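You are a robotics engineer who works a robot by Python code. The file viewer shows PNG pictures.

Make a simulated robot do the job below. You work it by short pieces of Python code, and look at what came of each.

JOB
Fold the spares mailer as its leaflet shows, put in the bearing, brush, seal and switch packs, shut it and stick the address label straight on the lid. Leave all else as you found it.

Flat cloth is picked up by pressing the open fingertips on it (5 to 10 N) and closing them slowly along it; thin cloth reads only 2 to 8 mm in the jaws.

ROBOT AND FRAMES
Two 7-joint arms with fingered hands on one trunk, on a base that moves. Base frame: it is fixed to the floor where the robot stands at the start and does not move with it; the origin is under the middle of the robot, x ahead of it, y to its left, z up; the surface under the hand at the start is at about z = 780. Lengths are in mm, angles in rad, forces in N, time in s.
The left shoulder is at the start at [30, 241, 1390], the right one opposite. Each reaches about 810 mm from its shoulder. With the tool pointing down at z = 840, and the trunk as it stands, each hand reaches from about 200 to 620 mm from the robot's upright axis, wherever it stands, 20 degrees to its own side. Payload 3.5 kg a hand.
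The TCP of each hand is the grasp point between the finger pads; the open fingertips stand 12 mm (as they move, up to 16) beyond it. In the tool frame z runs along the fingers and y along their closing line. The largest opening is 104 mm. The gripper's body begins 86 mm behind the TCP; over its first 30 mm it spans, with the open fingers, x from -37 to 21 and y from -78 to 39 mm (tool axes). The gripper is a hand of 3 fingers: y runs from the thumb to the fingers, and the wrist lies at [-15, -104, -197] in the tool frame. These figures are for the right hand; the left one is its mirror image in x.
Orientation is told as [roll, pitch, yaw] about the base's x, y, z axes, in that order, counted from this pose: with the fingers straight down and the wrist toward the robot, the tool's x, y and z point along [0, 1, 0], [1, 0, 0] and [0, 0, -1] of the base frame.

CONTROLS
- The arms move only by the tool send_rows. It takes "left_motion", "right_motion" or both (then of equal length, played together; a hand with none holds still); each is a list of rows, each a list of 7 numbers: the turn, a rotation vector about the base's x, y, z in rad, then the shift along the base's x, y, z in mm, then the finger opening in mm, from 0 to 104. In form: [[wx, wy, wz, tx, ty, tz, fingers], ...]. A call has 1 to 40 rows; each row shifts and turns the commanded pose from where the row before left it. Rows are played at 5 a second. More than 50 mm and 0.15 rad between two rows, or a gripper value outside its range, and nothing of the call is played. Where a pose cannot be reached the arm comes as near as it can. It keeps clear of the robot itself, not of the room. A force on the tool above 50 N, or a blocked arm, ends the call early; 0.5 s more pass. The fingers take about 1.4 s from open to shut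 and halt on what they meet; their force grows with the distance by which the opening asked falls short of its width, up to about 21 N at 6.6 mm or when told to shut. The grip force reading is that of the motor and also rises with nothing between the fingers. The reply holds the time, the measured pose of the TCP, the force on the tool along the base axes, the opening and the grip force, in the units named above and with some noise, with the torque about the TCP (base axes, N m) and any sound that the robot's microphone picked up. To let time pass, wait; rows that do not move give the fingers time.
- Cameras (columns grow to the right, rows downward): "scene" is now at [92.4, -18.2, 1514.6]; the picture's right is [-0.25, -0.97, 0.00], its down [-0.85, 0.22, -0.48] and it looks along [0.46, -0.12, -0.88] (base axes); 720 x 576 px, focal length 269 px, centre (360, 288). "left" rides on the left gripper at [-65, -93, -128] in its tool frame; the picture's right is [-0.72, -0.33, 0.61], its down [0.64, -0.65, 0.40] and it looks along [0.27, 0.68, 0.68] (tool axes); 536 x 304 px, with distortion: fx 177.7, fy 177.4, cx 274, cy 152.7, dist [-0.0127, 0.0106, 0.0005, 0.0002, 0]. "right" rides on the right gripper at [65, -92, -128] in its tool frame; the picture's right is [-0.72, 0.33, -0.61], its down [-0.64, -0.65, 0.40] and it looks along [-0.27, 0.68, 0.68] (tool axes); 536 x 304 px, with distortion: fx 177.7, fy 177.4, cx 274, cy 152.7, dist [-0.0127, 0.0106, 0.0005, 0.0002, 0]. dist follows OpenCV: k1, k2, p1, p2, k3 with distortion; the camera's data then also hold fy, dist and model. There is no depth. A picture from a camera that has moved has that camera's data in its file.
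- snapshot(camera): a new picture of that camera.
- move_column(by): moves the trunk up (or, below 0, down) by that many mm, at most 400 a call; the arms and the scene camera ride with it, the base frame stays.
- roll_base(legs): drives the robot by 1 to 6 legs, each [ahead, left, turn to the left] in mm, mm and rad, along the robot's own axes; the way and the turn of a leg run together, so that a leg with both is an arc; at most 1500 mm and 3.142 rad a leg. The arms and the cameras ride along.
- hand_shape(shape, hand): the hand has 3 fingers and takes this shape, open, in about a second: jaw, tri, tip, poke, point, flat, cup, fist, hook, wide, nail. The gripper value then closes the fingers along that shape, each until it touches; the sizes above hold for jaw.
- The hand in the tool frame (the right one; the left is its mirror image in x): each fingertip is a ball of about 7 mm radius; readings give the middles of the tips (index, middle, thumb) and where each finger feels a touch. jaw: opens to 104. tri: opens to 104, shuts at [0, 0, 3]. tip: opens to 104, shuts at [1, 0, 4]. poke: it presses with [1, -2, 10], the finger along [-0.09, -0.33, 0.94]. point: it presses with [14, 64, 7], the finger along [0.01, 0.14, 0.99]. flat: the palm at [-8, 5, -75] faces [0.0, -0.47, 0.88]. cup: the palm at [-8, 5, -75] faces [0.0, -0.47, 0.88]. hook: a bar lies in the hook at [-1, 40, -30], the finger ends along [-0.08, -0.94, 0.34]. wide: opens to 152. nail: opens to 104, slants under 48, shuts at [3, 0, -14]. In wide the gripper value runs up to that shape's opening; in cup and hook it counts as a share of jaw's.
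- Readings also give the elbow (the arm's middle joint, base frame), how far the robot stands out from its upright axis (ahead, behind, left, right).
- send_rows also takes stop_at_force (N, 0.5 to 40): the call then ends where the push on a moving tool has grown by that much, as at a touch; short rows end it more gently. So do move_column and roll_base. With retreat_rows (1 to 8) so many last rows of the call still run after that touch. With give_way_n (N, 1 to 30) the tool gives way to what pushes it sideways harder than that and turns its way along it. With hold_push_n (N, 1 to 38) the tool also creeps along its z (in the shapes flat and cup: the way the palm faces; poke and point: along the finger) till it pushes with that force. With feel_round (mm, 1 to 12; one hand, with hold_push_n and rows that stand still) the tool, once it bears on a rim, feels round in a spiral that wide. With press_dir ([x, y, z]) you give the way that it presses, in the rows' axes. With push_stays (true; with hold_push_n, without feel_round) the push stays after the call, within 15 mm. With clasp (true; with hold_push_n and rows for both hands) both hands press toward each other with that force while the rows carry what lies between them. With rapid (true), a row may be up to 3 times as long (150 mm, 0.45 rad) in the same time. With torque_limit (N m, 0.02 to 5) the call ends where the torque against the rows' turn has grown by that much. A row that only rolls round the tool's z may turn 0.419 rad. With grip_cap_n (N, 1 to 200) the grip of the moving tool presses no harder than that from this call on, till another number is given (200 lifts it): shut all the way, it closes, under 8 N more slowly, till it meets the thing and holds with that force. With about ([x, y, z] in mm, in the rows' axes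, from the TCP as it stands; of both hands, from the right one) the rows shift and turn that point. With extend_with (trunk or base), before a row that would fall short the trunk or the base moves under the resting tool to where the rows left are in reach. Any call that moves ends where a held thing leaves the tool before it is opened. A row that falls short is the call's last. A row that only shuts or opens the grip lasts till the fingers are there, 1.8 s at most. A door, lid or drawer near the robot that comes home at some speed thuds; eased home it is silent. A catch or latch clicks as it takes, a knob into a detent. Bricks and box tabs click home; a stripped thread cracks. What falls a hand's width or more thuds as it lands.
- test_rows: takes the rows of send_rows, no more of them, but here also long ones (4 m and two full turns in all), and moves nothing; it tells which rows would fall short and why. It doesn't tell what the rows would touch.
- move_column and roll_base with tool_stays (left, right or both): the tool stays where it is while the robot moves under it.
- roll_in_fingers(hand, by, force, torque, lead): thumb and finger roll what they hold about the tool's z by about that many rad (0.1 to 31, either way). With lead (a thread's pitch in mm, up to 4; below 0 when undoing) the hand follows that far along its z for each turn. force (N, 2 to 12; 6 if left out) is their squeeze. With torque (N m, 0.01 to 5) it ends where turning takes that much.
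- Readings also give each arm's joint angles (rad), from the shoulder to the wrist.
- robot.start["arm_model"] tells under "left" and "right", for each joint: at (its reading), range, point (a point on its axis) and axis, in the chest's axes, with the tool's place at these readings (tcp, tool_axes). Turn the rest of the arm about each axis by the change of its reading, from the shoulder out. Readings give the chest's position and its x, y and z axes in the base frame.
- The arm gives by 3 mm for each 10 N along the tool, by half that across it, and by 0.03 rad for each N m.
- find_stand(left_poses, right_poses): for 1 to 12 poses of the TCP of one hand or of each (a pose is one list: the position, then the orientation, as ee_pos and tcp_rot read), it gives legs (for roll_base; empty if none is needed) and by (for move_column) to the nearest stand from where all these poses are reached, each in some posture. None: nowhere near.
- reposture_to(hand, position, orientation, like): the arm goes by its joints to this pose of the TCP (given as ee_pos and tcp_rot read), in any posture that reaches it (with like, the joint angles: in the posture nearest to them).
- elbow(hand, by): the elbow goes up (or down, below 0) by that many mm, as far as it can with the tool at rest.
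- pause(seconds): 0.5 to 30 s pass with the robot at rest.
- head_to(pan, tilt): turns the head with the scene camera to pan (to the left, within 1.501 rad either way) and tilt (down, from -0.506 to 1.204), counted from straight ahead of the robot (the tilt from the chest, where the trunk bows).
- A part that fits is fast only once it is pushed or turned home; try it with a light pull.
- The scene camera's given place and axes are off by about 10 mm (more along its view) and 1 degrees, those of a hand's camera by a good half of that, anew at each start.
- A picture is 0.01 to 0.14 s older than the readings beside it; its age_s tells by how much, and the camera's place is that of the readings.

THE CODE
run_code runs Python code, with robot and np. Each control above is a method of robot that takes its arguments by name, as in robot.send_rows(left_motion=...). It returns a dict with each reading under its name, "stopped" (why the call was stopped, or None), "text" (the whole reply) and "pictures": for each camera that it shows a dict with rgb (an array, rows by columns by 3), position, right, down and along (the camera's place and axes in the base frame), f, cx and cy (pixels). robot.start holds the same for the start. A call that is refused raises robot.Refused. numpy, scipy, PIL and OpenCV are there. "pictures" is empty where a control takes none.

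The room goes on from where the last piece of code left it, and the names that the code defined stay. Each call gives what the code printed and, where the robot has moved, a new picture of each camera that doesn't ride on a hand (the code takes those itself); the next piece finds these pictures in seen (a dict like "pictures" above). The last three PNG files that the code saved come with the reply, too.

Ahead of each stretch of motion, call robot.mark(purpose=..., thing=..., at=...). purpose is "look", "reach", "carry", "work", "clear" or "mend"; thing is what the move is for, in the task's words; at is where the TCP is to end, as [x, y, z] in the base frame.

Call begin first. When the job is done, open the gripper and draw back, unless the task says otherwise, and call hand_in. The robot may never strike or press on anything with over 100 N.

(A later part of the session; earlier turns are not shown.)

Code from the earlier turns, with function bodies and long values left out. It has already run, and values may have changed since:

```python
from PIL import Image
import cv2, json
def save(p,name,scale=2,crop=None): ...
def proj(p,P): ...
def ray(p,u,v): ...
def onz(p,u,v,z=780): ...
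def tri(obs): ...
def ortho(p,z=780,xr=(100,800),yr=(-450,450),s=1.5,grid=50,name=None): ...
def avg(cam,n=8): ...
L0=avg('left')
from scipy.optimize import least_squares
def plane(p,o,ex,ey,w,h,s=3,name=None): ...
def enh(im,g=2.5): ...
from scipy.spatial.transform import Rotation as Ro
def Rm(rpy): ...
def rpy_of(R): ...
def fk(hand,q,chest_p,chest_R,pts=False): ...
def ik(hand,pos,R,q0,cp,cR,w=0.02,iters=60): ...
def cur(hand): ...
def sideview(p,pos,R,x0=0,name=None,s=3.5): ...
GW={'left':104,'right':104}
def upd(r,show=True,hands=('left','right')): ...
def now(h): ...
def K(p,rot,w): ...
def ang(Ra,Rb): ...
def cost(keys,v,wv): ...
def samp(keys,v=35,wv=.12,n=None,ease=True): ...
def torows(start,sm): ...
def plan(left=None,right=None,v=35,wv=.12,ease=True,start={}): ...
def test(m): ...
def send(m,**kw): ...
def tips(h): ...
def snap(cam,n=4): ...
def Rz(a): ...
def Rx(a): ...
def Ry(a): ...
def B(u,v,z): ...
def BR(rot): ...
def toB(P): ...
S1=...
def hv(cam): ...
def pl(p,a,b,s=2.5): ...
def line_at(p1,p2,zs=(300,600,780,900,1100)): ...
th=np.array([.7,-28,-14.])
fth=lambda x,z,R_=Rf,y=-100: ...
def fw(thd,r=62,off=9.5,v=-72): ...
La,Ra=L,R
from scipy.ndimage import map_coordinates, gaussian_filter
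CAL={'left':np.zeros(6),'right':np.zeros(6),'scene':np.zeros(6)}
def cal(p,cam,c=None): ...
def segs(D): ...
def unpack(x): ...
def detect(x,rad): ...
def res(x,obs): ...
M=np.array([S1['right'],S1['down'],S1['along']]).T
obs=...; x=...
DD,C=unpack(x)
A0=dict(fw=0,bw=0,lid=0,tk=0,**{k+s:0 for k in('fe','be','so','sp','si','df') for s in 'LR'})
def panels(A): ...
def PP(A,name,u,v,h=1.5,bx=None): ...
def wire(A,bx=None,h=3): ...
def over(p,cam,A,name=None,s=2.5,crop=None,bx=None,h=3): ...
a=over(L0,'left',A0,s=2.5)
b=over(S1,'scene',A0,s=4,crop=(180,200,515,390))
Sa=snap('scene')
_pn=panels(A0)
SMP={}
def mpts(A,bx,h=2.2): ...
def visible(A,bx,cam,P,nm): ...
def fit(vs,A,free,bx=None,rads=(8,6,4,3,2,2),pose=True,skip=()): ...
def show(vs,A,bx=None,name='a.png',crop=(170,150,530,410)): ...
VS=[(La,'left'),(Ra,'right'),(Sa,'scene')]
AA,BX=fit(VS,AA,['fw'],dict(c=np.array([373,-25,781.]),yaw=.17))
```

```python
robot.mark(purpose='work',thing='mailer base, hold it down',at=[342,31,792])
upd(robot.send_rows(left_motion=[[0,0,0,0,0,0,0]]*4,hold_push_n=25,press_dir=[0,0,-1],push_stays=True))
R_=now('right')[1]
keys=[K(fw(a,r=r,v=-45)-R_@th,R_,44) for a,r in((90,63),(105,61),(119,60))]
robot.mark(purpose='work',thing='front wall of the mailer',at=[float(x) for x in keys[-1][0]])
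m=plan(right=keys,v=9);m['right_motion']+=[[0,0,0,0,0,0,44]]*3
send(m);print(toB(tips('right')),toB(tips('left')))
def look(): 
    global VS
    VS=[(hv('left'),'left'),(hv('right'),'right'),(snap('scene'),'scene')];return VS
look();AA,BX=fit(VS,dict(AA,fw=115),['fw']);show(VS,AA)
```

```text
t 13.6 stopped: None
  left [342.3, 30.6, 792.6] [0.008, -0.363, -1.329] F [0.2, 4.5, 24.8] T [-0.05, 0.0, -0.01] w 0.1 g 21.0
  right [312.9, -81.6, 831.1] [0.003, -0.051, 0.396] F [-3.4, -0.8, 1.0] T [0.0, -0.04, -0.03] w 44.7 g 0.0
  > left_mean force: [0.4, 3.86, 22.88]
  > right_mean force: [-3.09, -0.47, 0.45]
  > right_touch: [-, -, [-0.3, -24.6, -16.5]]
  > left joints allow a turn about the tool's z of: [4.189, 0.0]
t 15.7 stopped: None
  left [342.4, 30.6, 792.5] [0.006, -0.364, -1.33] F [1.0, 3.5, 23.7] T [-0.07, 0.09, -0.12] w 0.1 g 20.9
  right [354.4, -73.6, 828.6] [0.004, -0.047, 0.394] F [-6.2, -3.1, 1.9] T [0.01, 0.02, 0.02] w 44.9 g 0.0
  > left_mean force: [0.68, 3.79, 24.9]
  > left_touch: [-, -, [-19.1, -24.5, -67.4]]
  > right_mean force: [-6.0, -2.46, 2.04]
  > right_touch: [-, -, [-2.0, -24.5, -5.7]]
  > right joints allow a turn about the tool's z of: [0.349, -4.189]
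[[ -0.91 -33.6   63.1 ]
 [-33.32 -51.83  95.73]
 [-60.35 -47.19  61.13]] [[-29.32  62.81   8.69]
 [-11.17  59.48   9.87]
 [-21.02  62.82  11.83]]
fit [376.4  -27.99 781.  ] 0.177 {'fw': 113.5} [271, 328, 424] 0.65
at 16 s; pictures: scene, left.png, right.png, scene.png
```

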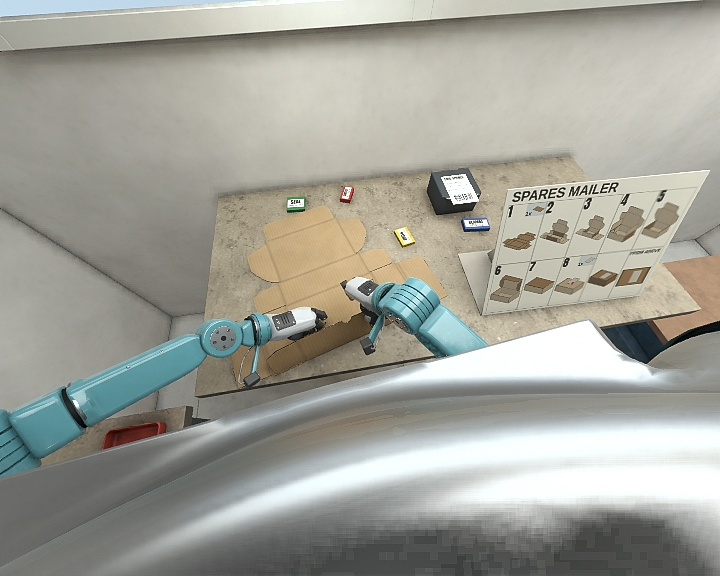

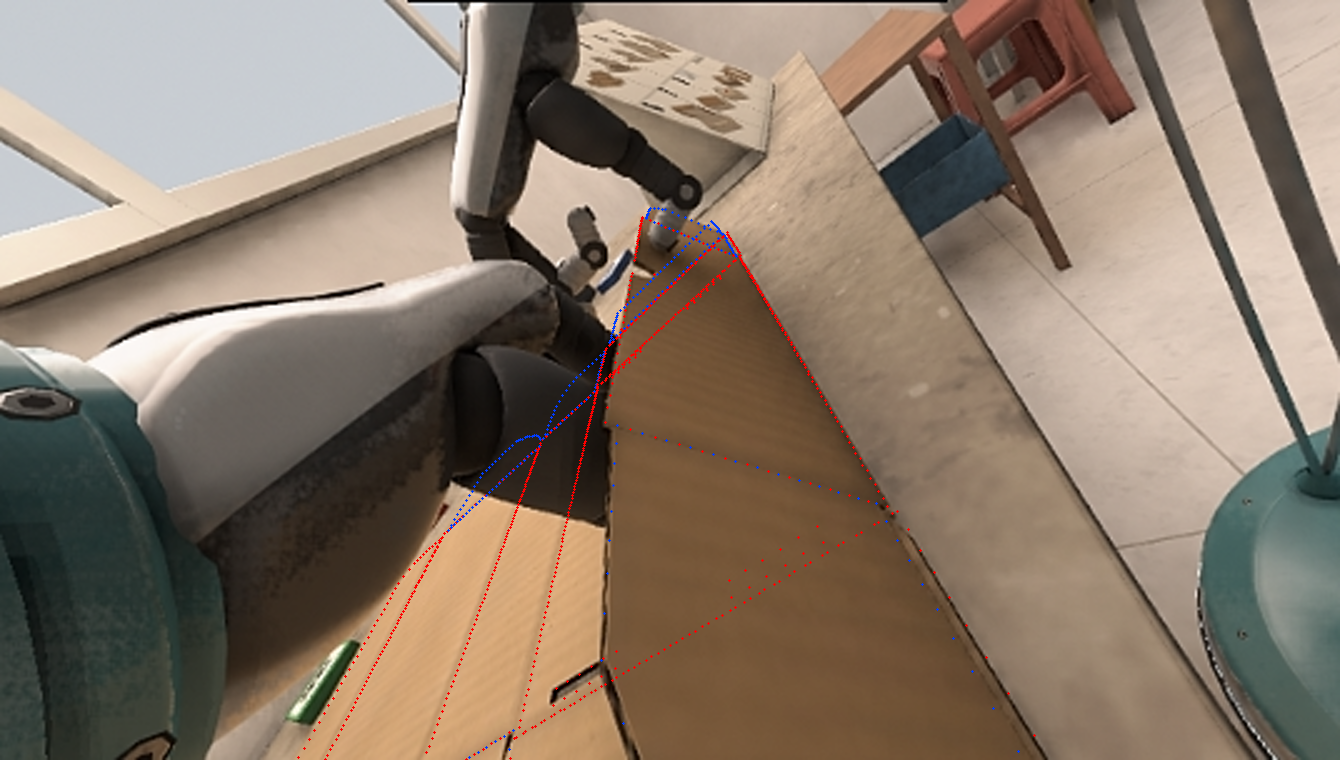

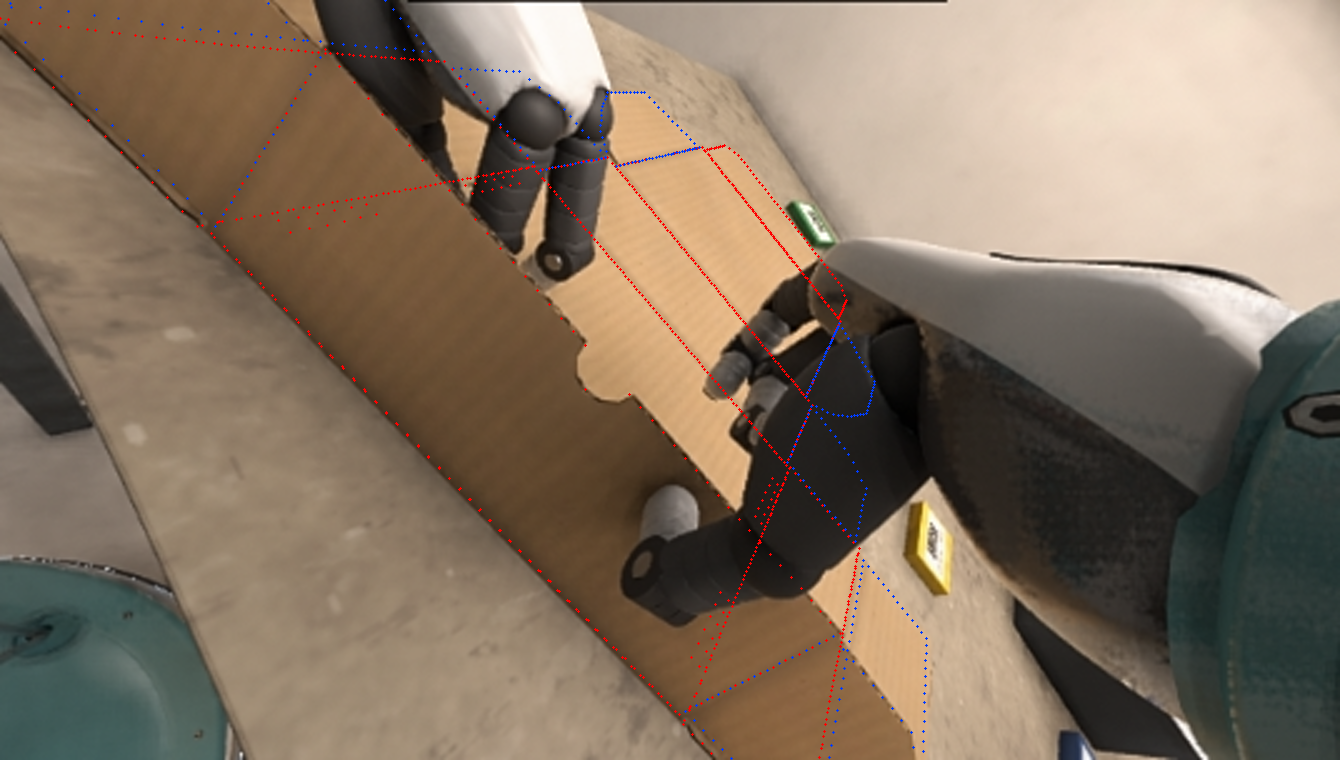

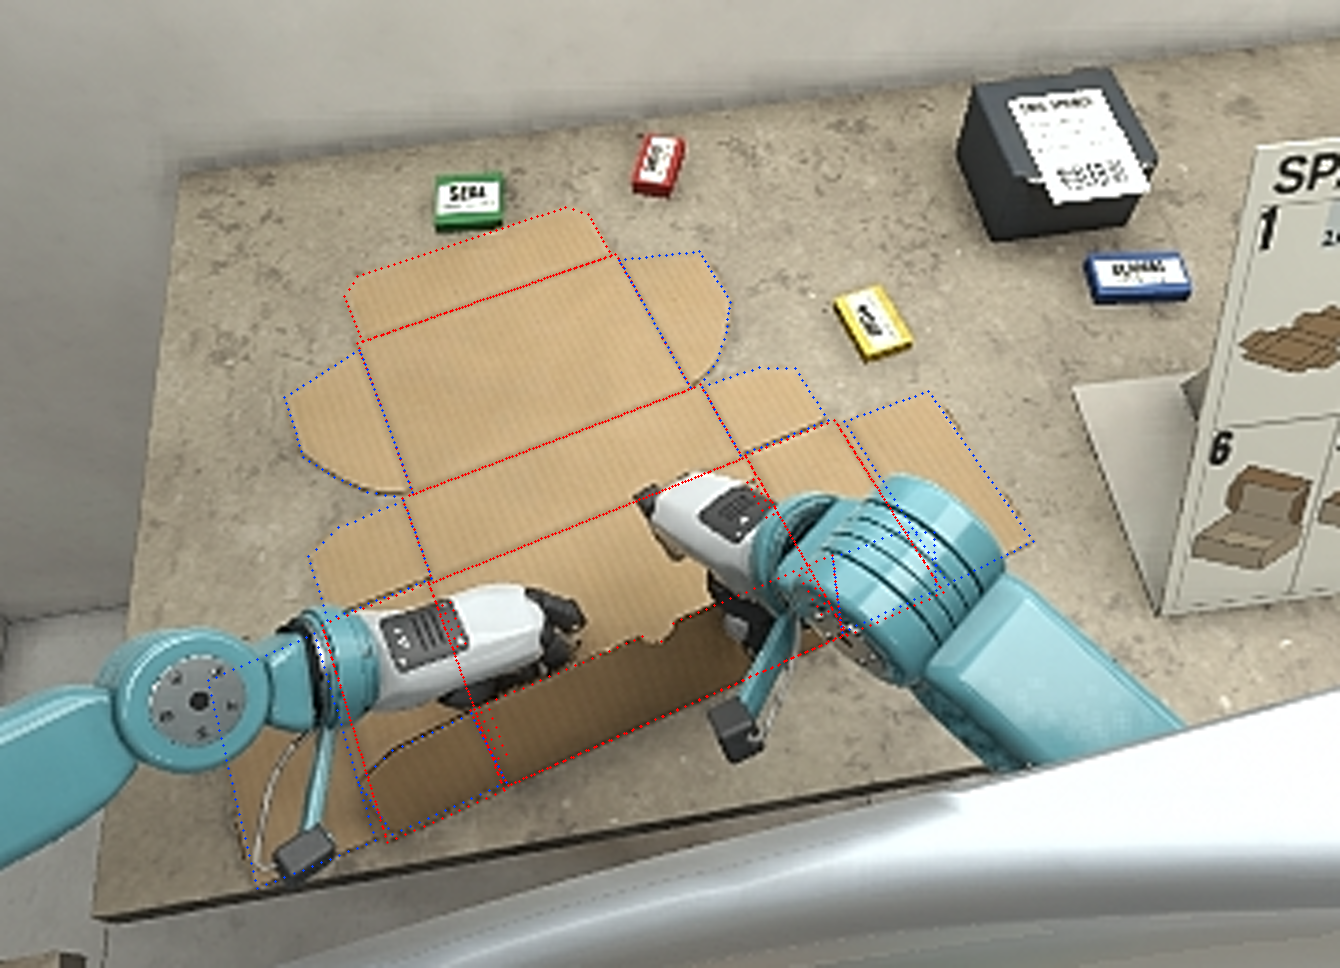

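```python
keys=[K(fw(a,r=r,v=-45)-R_@th,R_,44) for a,r in((95,61),(74,62))]
robot.mark(purpose='clear',thing='front wall of the mailer',at=[float(x) for x in keys[-1][0]])
m=plan(right=keys,v=14);send(m);print(toB(tips('right')),toB(tips('left')))
look()
for a in (75,85,95): fit(VS,dict(AA,fw=a),['fw'],rads=(5,3,2))
AA,BX=fit(VS,dict(AA,fw=85),['fw']);show(VS,AA)
```

```text
t 17.7 stopped: None
  left [342.4, 30.6, 792.5] [0.006, -0.364, -1.329] F [-0.8, 4.3, 24.1] T [-0.03, -0.01, -0.02] w 0.1 g 21.4
  right [313.4, -80.5, 823.2] [0.003, -0.049, 0.394] F [-1.0, -0.5, 0.6] T [0.0, -0.03, 0.01] w 45.0 g 0.0
  > right_touch: [-, -, [-0.4, -24.0, -16.3]]
  > right joints allow a turn about the tool's z of: [0.349, -4.887]
[[ -42.85  -33.04   57.76]
 [ -75.32  -51.26   90.32]
 [-102.28  -46.66   55.67]] [[-29.7   62.92   8.69]
 [-11.54  59.61   9.87]
 [-21.4   62.94  11.83]]
fit [376.94 -28.08 781.  ] 0.1794 {'fw': 71.5} [373, 314, 504] 0.8
fit [376.87 -28.01 781.  ] 0.1792 {'fw': 85.7} [310, 268, 472] 0.79
fit [376.92 -27.97 781.  ] 0.1786 {'fw': 92.1} [271, 251, 462] 0.8
fit [376.94 -28.02 781.  ] 0.1794 {'fw': 85.6} [306, 255, 475] 0.81
at 18 s; pictures: scene, left.png, right.png, scene.png
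```

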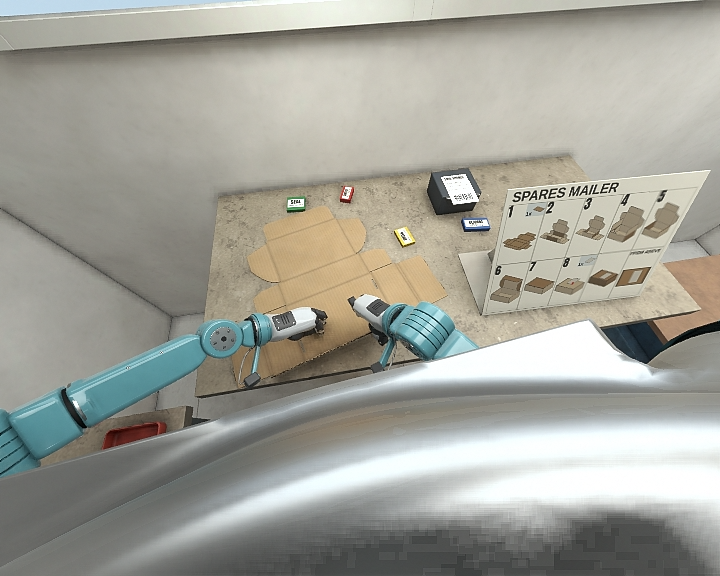

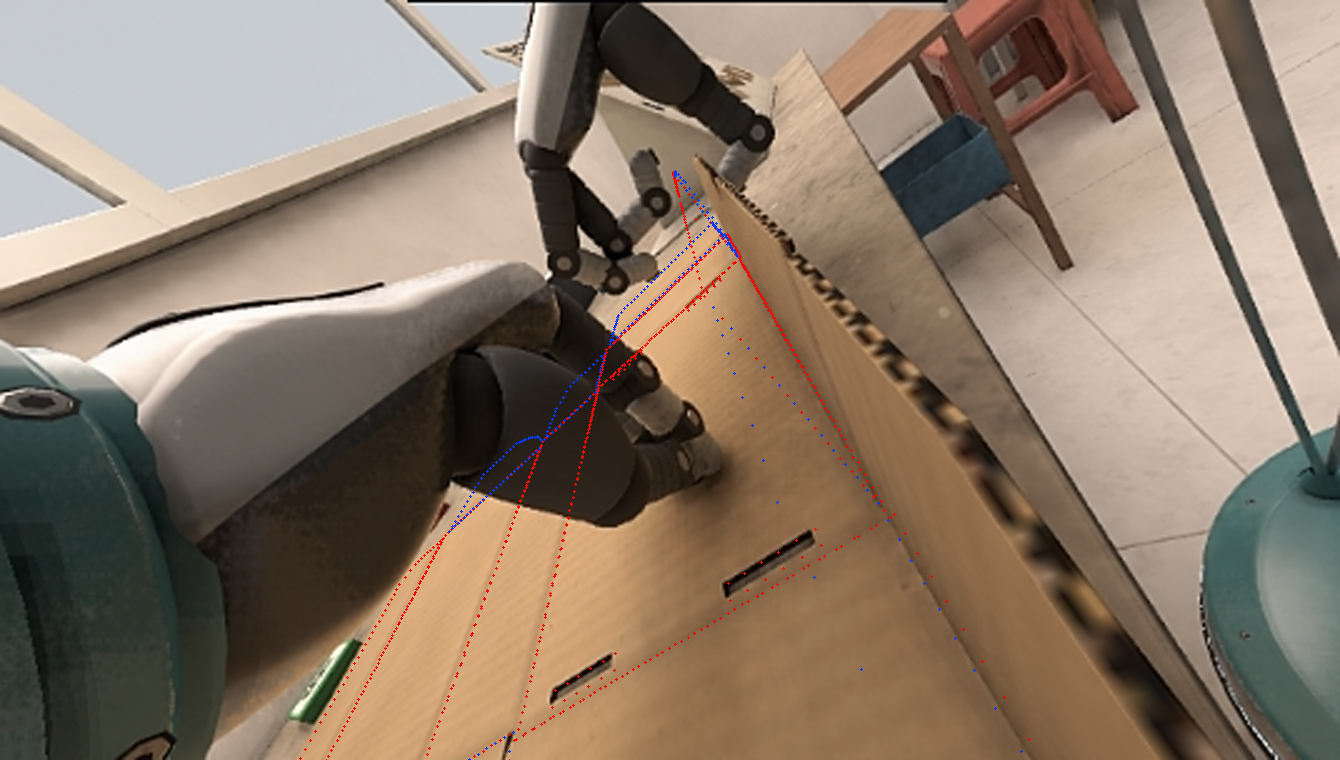

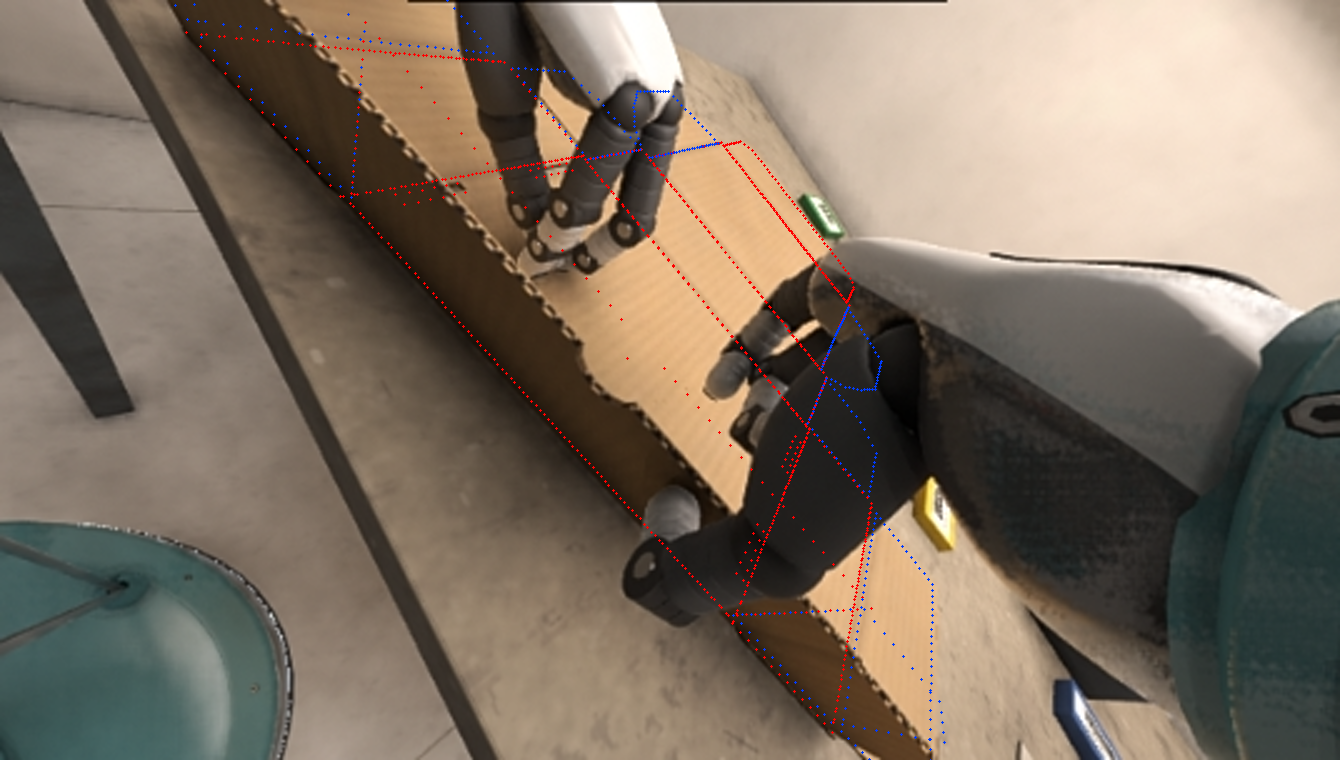

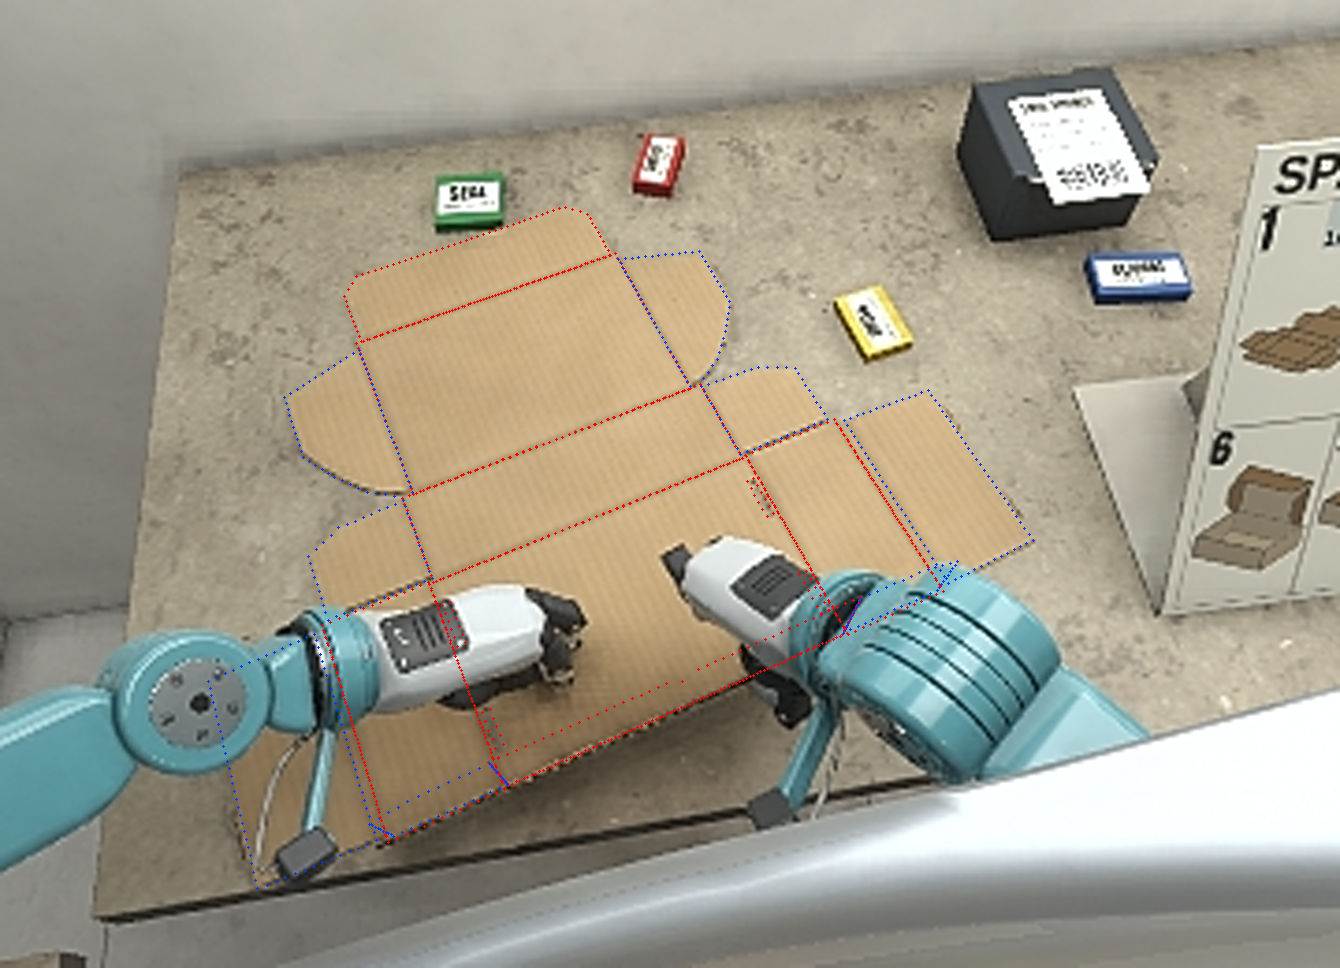

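```python
keys=[K(fw(a,r=r,v=-45)-R_@th,R_,44) for a,r in((62,62),(50,62))]
robot.mark(purpose='mend',thing='front wall of the mailer',at=[float(x) for x in keys[-1][0]])
send(plan(right=keys,v=14))
look()
for a in (50,58,66): fit(VS,dict(AA,fw=a),['fw'],rads=(4,3,2))
pl_,Rl,_=now('left');tgt=B(40,50,17)
robot.mark(purpose='reach',thing='mailer base, to hold it down',at=[float(x) for x in B(40,50,12)])
send(plan(left=[K(pl_+[2,0,14],Rl,0),K(tgt+[-8,0,9],Rl,0),K(tgt,Rl,0)],v=22))
upd(robot.send_rows(left_motion=[[0,0,0,0,0,0,0]]*5,hold_push_n=25,press_dir=[0,0,-1],push_stays=True))
look();AA,BX=fit(VS,dict(AA,fw=58),['fw']);show(VS,AA);print(toB(tips('right')),toB(tips('left')))
```

```text
t 18.6 stopped: None
  left [342.4, 30.5, 792.5] [0.006, -0.364, -1.329] F [-0.7, 3.9, 24.3] T [-0.06, -0.04, 0.0] w 0.1 g 20.4
  right [289.6, -82.8, 812.0] [0.0, -0.055, 0.405] F [-0.2, -0.7, 0.4] T [0.01, 0.01, -0.04] w 45.1 g 0.1
  > right joints allow a turn about the tool's z of: [0.349, -5.061]
fit [377.1  -27.97 781.  ] 0.1777 {'fw': 47.3} [323, 330, 497] 0.62
fit [377.   -28.09 781.  ] 0.1781 {'fw': 55.9} [355, 320, 534] 0.66
fit [376.97 -27.99 781.  ] 0.1775 {'fw': 65.7} [337, 274, 509] 0.68
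t 19.9 stopped: None
  left [403.1, 26.3, 792.6] [0.0, -0.362, -1.329] F [-6.6, 0.5, 15.1] T [-0.03, 0.03, -0.04] w 0.1 g 21.2
  right [289.4, -82.8, 812.2] [0.0, -0.055, 0.405] F [-0.7, 0.0, -0.5] T [0.02, 0.0, 0.03] w 45.1 g 0.1
  > left joints allow a turn about the tool's z of: [2.618, -0.175]
t 21.1 stopped: None
  left [404.2, 28.6, 792.2] [0.001, -0.371, -1.33] F [-8.7, 2.7, 24.9] T [-0.07, 0.08, -0.06] w 0.1 g 21.1
  right [287.6, -82.9, 813.2] [0.0, -0.055, 0.405] F [-0.8, 0.2, -0.5] T [0.0, 0.01, 0.02] w 45.1 g 0.0
  > left_mean force: [-8.01, 2.92, 23.19]
  > right_mean force: [0.26, 0.1, 0.17]
  > left joints allow a turn about the tool's z of: [2.618, -0.175]
fit [377.4  -28.46 781.  ] 0.1775 {'fw': 56.2} [385, 360, 534] 0.81
[[ -69.77  -29.86   47.93]
 [-102.27  -48.37   80.31]
 [-129.04  -44.1    45.48]] [[29.89 50.69  8.42]
 [48.04 47.33  9.55]
 [38.2  50.71 11.53]]
at 21 s; pictures: scene, left.png, right.png, scene.png
```

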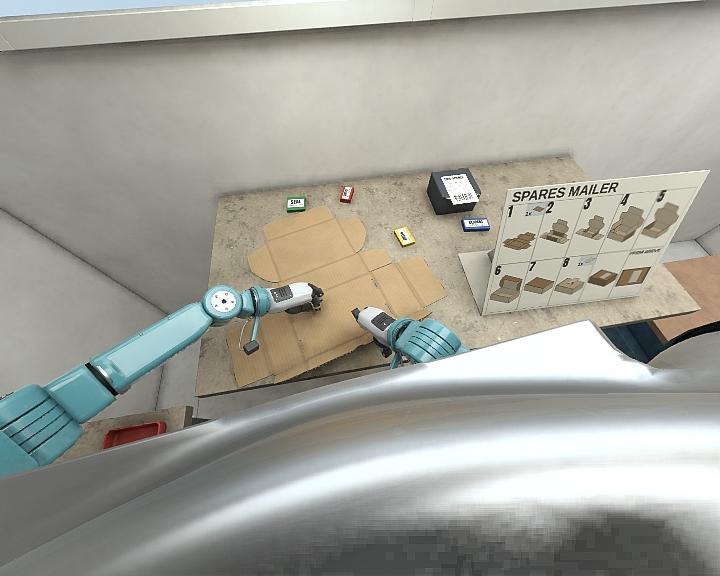

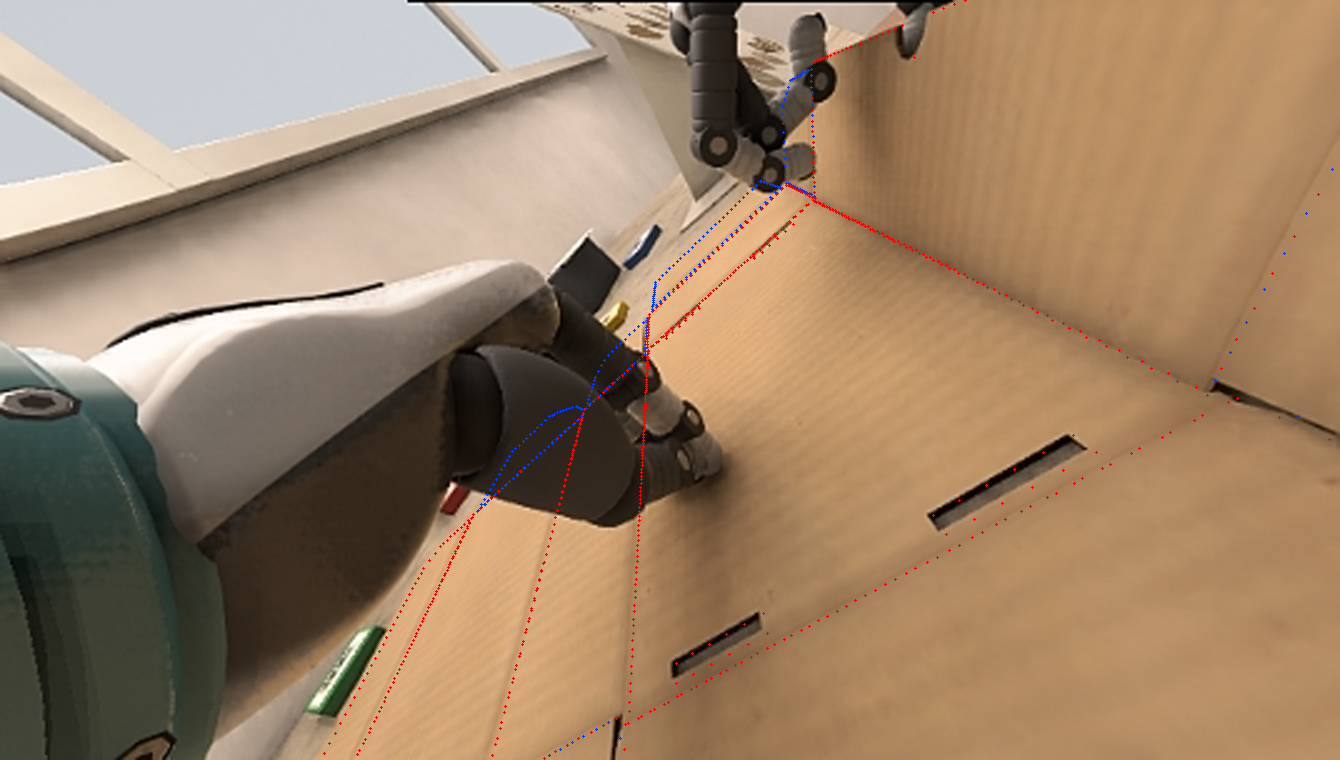

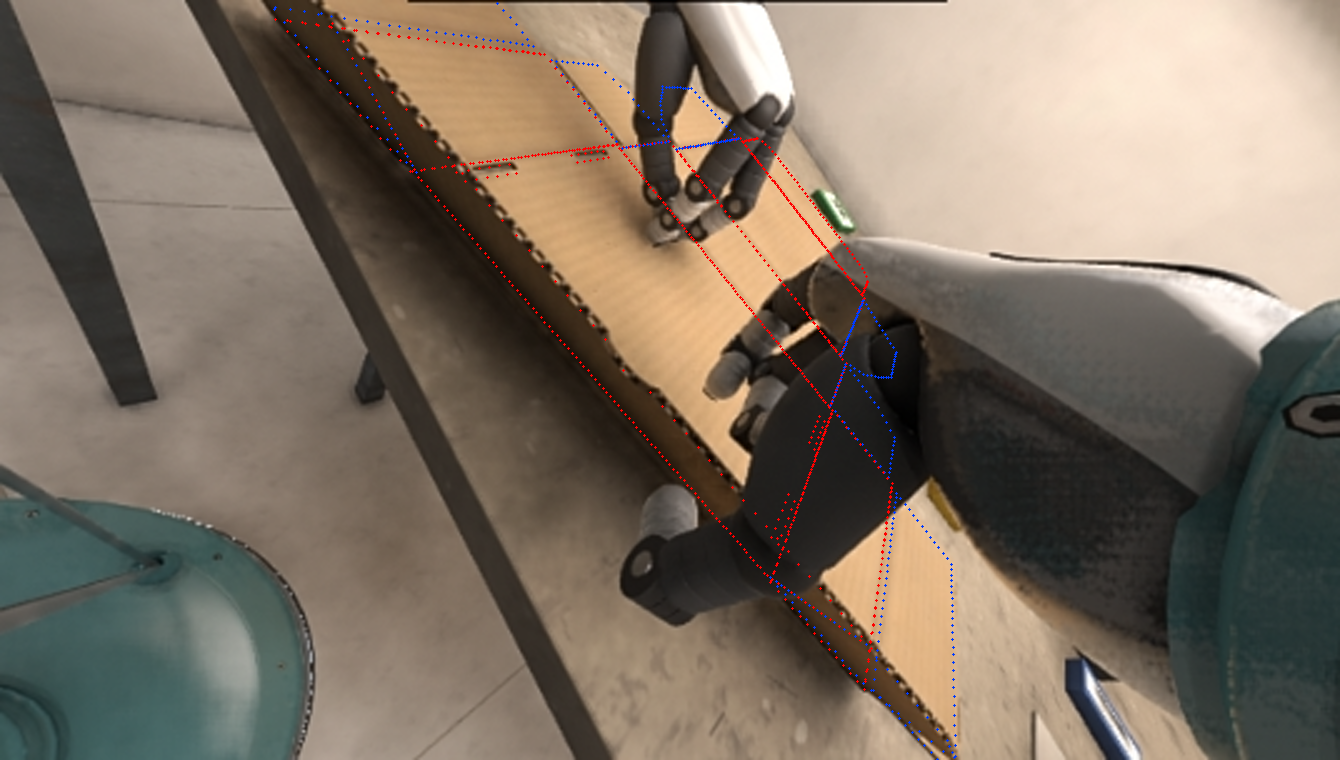

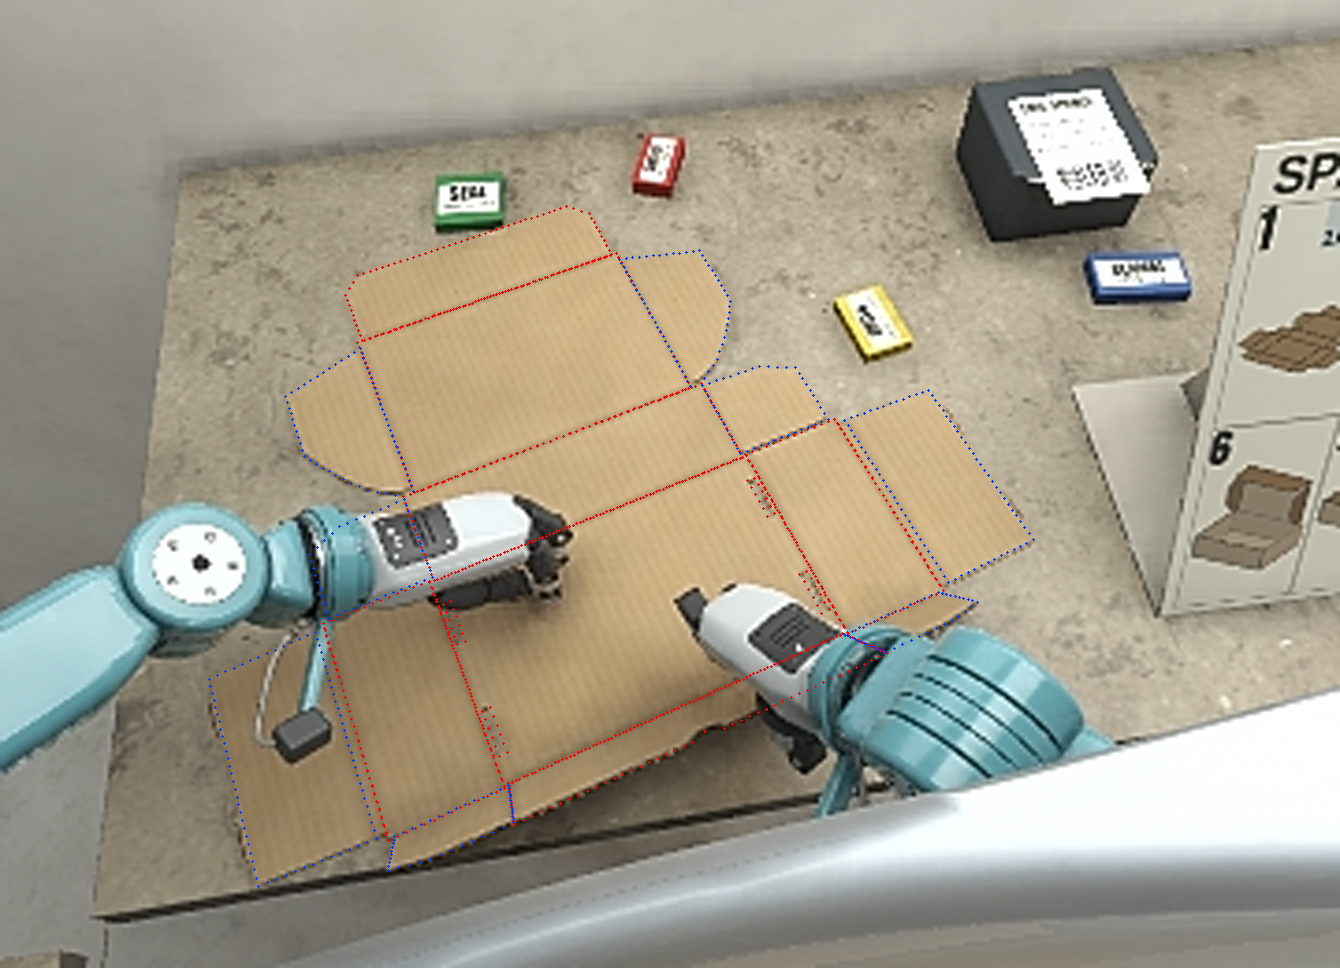

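```python
import re
def cmd(h):
    t=robot.test_rows(**{h+'_motion':[[0,0,0,0,0,0,GW[h]]]})['text']
    l=[x for x in t.split('\n') if x.startswith(h+' fingertips at')][0];T=np.array(json.loads(l[l.index('[['):]))
    p,R_,w=now(h);return (p+(T-tips(h)).mean(0),R_,w)
print(cmd('left')[0],cmd('right')[0])
keys=[K(fw(a,r=r,v=-45)-R_@th,R_,44) for a,r in((70,62),(90,62),(110,61),(130,60),(145,60),(160,60))]
robot.mark(purpose='work',thing='front wall of the mailer',at=[float(x) for x in keys[-1][0]])
m=plan(right=keys,v=14);m['right_motion']+=[[0,0,0,0,0,0,44]]*3
send(m);print(toB(tips('right')))
for i in range(2): upd(robot.pause(seconds=1.0),hands=('right',))
look();AA,BX=fit(VS,dict(AA,fw=156),['fw']);show(VS,AA)
```

```text
[404.78  29.43 780.37] [289.45 -82.25 812.29]
t 23.8 stopped: None
  left [408.1, 28.6, 792.9] [0.011, -0.371, -1.325] F [1.4, 3.9, 25.1] T [-0.09, 0.09, -0.01] w 0.1 g 20.7
  right [386.3, -66.2, 810.9] [0.004, -0.04, 0.396] F [-19.5, -7.9, 26.7] T [-0.28, 0.49, -0.06] w 45.3 g 0.0
  > left_mean force: [1.18, 3.05, 24.28]
  > right_mean force: [-19.39, -8.27, 26.62]
  > right_touch: [-, -, [-3.4, -26.3, -7.3]]
  > right joints allow a turn about the tool's z of: [0.349, -3.84]
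[[ 30.64 -31.1   45.2 ]
 [ -1.52 -49.35  78.07]
 [-28.79 -44.82  43.66]]
t 24.8 stopped: None
  right [386.3, -66.5, 810.8] [0.004, -0.038, 0.397] F [-21.1, -9.4, 28.0] T [-0.28, 0.56, 0.0] w 44.9 g 0.1
  > left_mean force: [1.11, 2.97, 24.18]
  > right_mean force: [-20.02, -9.59, 27.66]
  > right_touch: [-, -, [-2.0, -25.3, -7.0]]
t 25.8 stopped: None
  right [387.4, -66.2, 808.2] [0.004, -0.042, 0.396] F [-18.5, -10.1, 25.0] T [-0.23, 0.34, 0.0] w 44.2 g 0.1
  > left_mean force: [2.06, 3.61, 24.09]
  > left_touch: [[-7.7, 1.0, 4.6], -, -]
  > right_mean force: [-19.52, -9.54, 26.84]
  > right_touch: [-, -, [-3.3, -23.2, -7.3]]
fit [386.12 -28.48 781.  ] 0.2281 {'fw': 142.1} [293, 228, 412] 0.83
at 26 s; pictures: scene, left.png, right.png, scene.png
```

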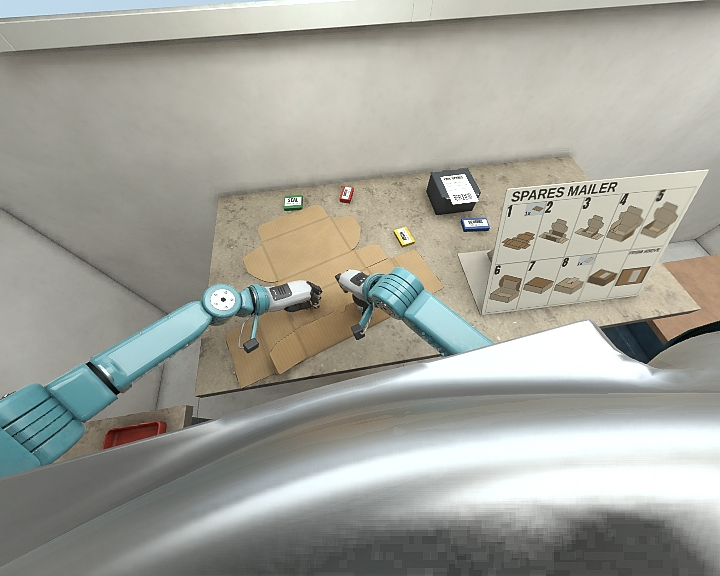

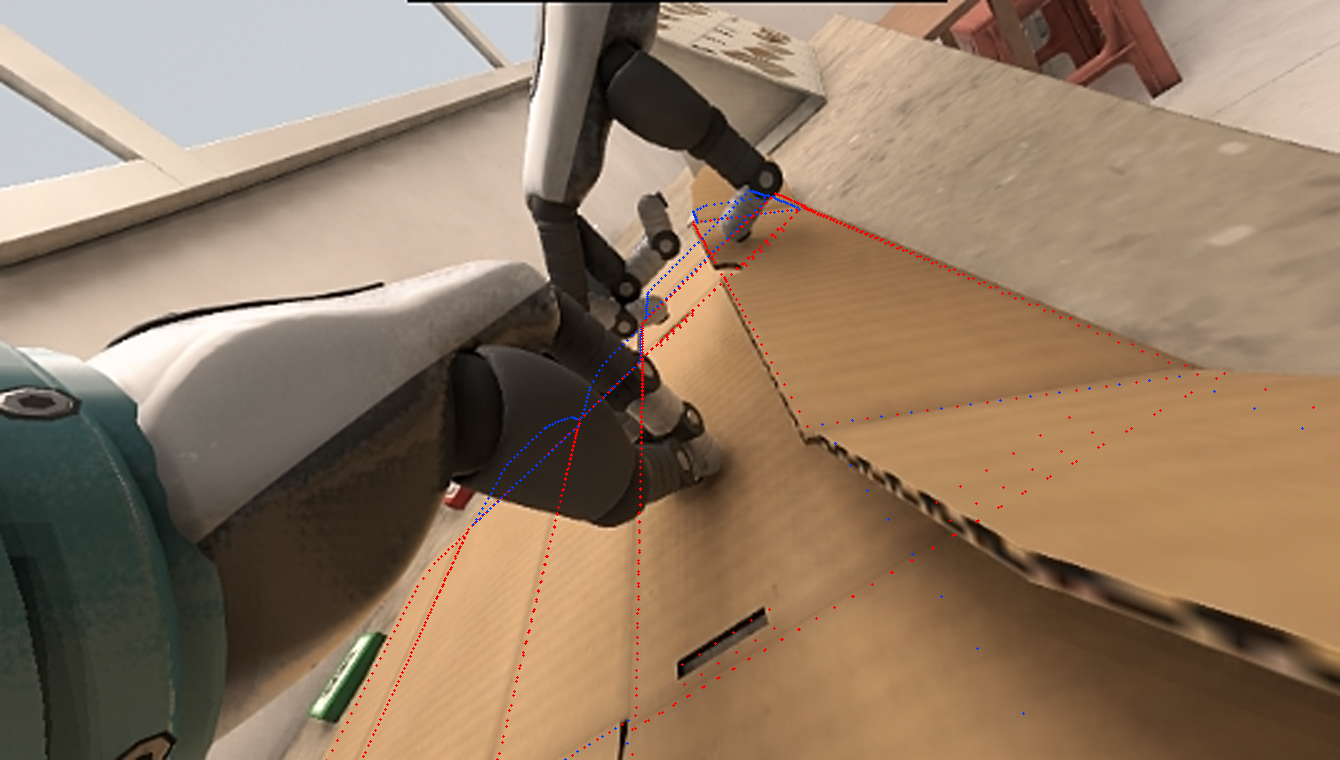

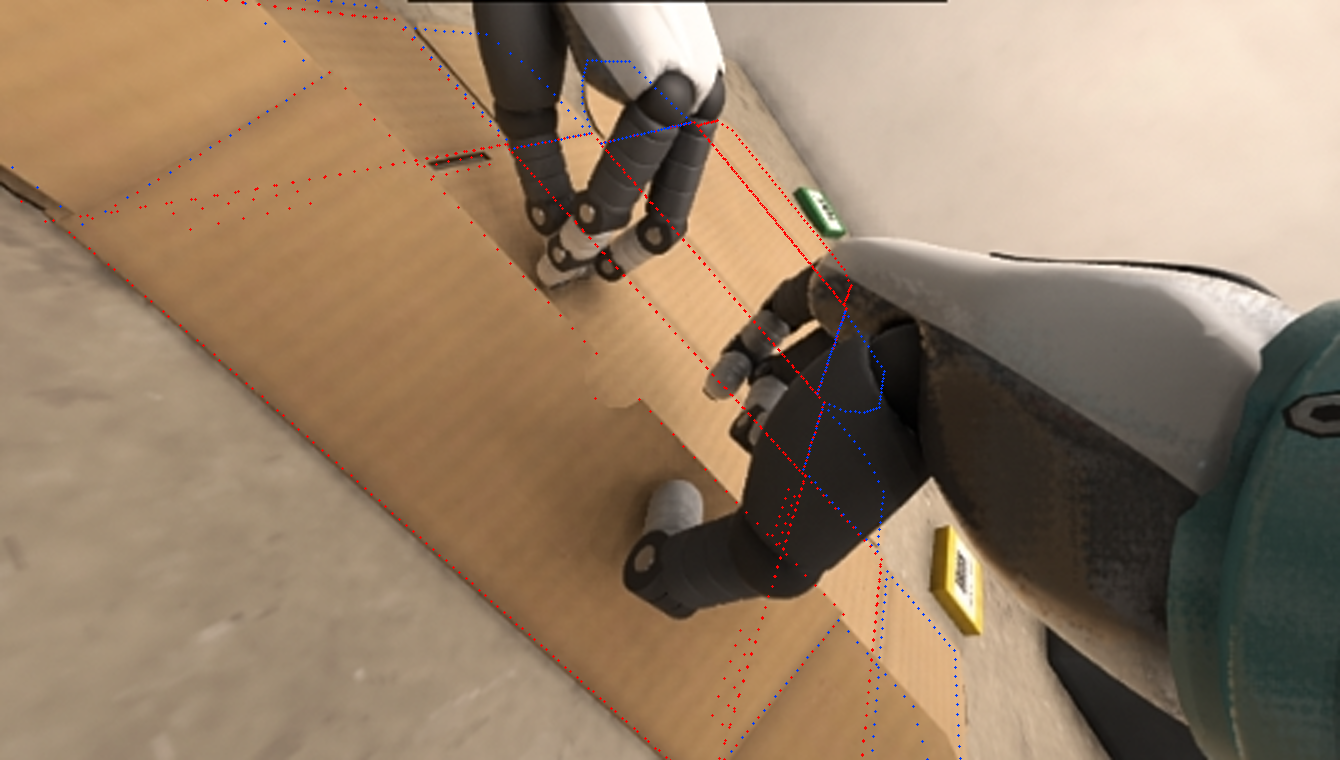

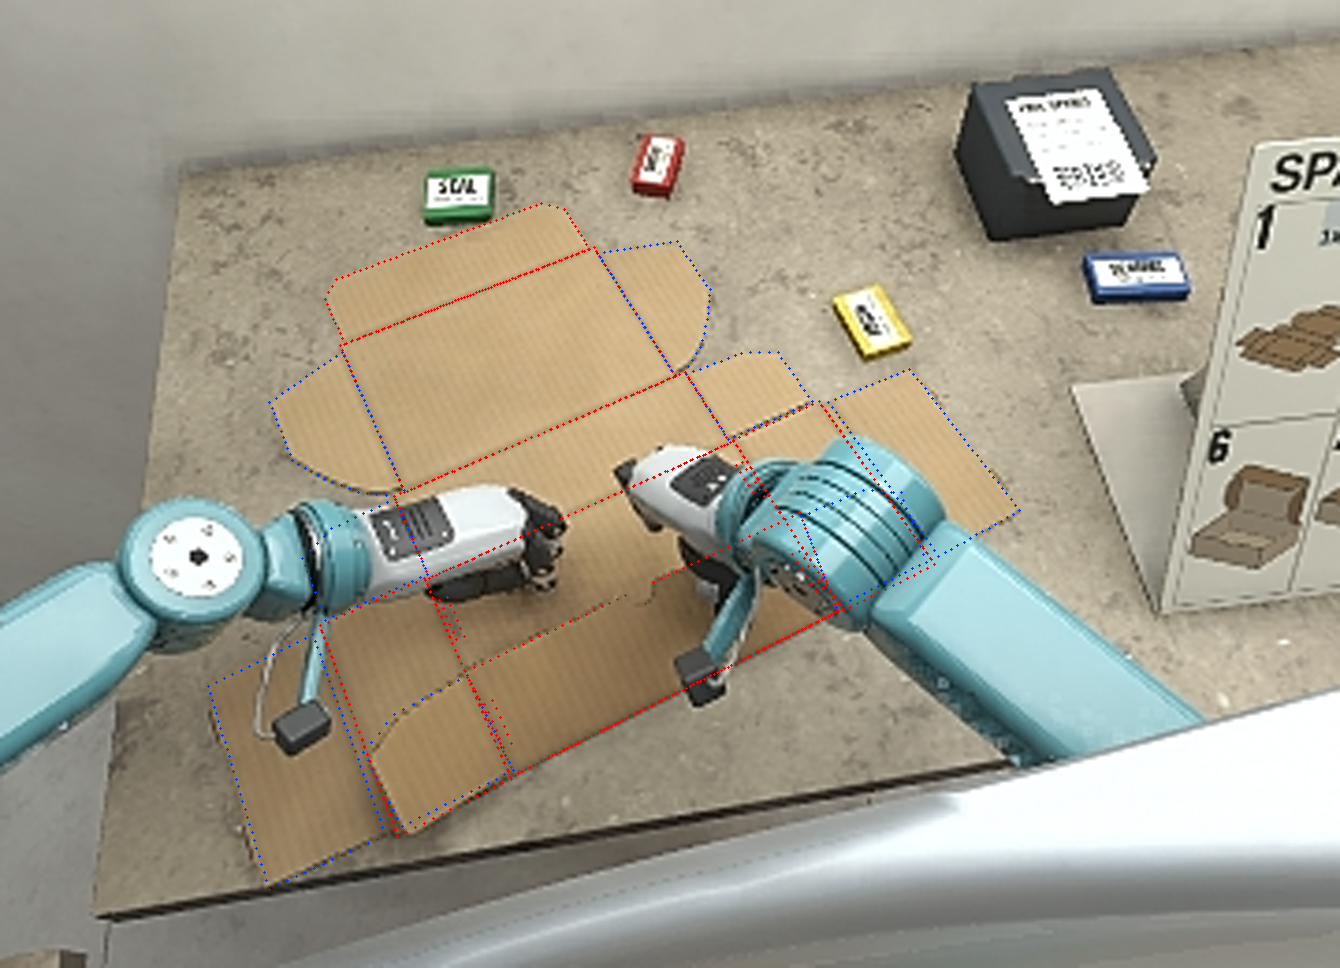

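```python
keys=[K(fw(a,r=r,v=-45)-R_@th,R_,44) for a,r in((135,60),(115,61),(95,62),(76,62))]
robot.mark(purpose='clear',thing='front wall of the mailer',at=[float(x) for x in keys[-1][0]])
c=cmd('right');print(c[0])
m=plan(right=keys,v=16,start={'right':c});m['right_motion']+=[[0,0,0,0,0,0,44]]*2;send(m);print(toB(tips('right')))
look()
def scan(key,vals,A=None,**kw):
    for a in vals: fit(VS,dict(A or AA,**{key:a}),[key],rads=(4,3,2),**kw)
scan('fw',(70,78,86))
AA,BX=fit(VS,dict(AA,fw=80),['fw','feL','feR']);show(VS,AA)
```

```text
[390.4  -66.09 798.23]
t 27.8 stopped: None
  left [410.2, 29.2, 792.7] [0.009, -0.37, -1.325] F [-0.7, 4.7, 25.5] T [-0.09, 0.07, 0.0] w 0.1 g 21.0
  right [326.6, -84.3, 827.9] [-0.001, -0.063, 0.398] F [1.0, -0.4, 0.4] T [0.0, 0.0, -0.02] w 44.3 g 0.0
  > left_mean force: [-0.04, 4.78, 25.8]
  > right_mean force: [-0.23, 0.28, 0.24]
  > right joints allow a turn about the tool's z of: [0.524, -4.887]
[[ -42.09  -34.69   62.87]
 [ -75.86  -51.31   94.97]
 [-100.96  -44.28   60.2 ]]
fit [386.22 -28.07 781.  ] 0.2259 {'fw': 71.6} [385, 241, 476] 0.78
fit [386.26 -28.21 781.  ] 0.2269 {'fw': 79.5} [391, 268, 493] 0.78
fit [386.25 -28.08 781.  ] 0.2262 {'fw': 81.1} [385, 247, 470] 0.74
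fit [386.26 -28.21 781.  ] 0.227 {'fw': 79.6, 'feL': -8.5, 'feR': -9.5} [400, 276, 499] 0.79
at 28 s; pictures: scene, left.png, right.png, scene.png
```

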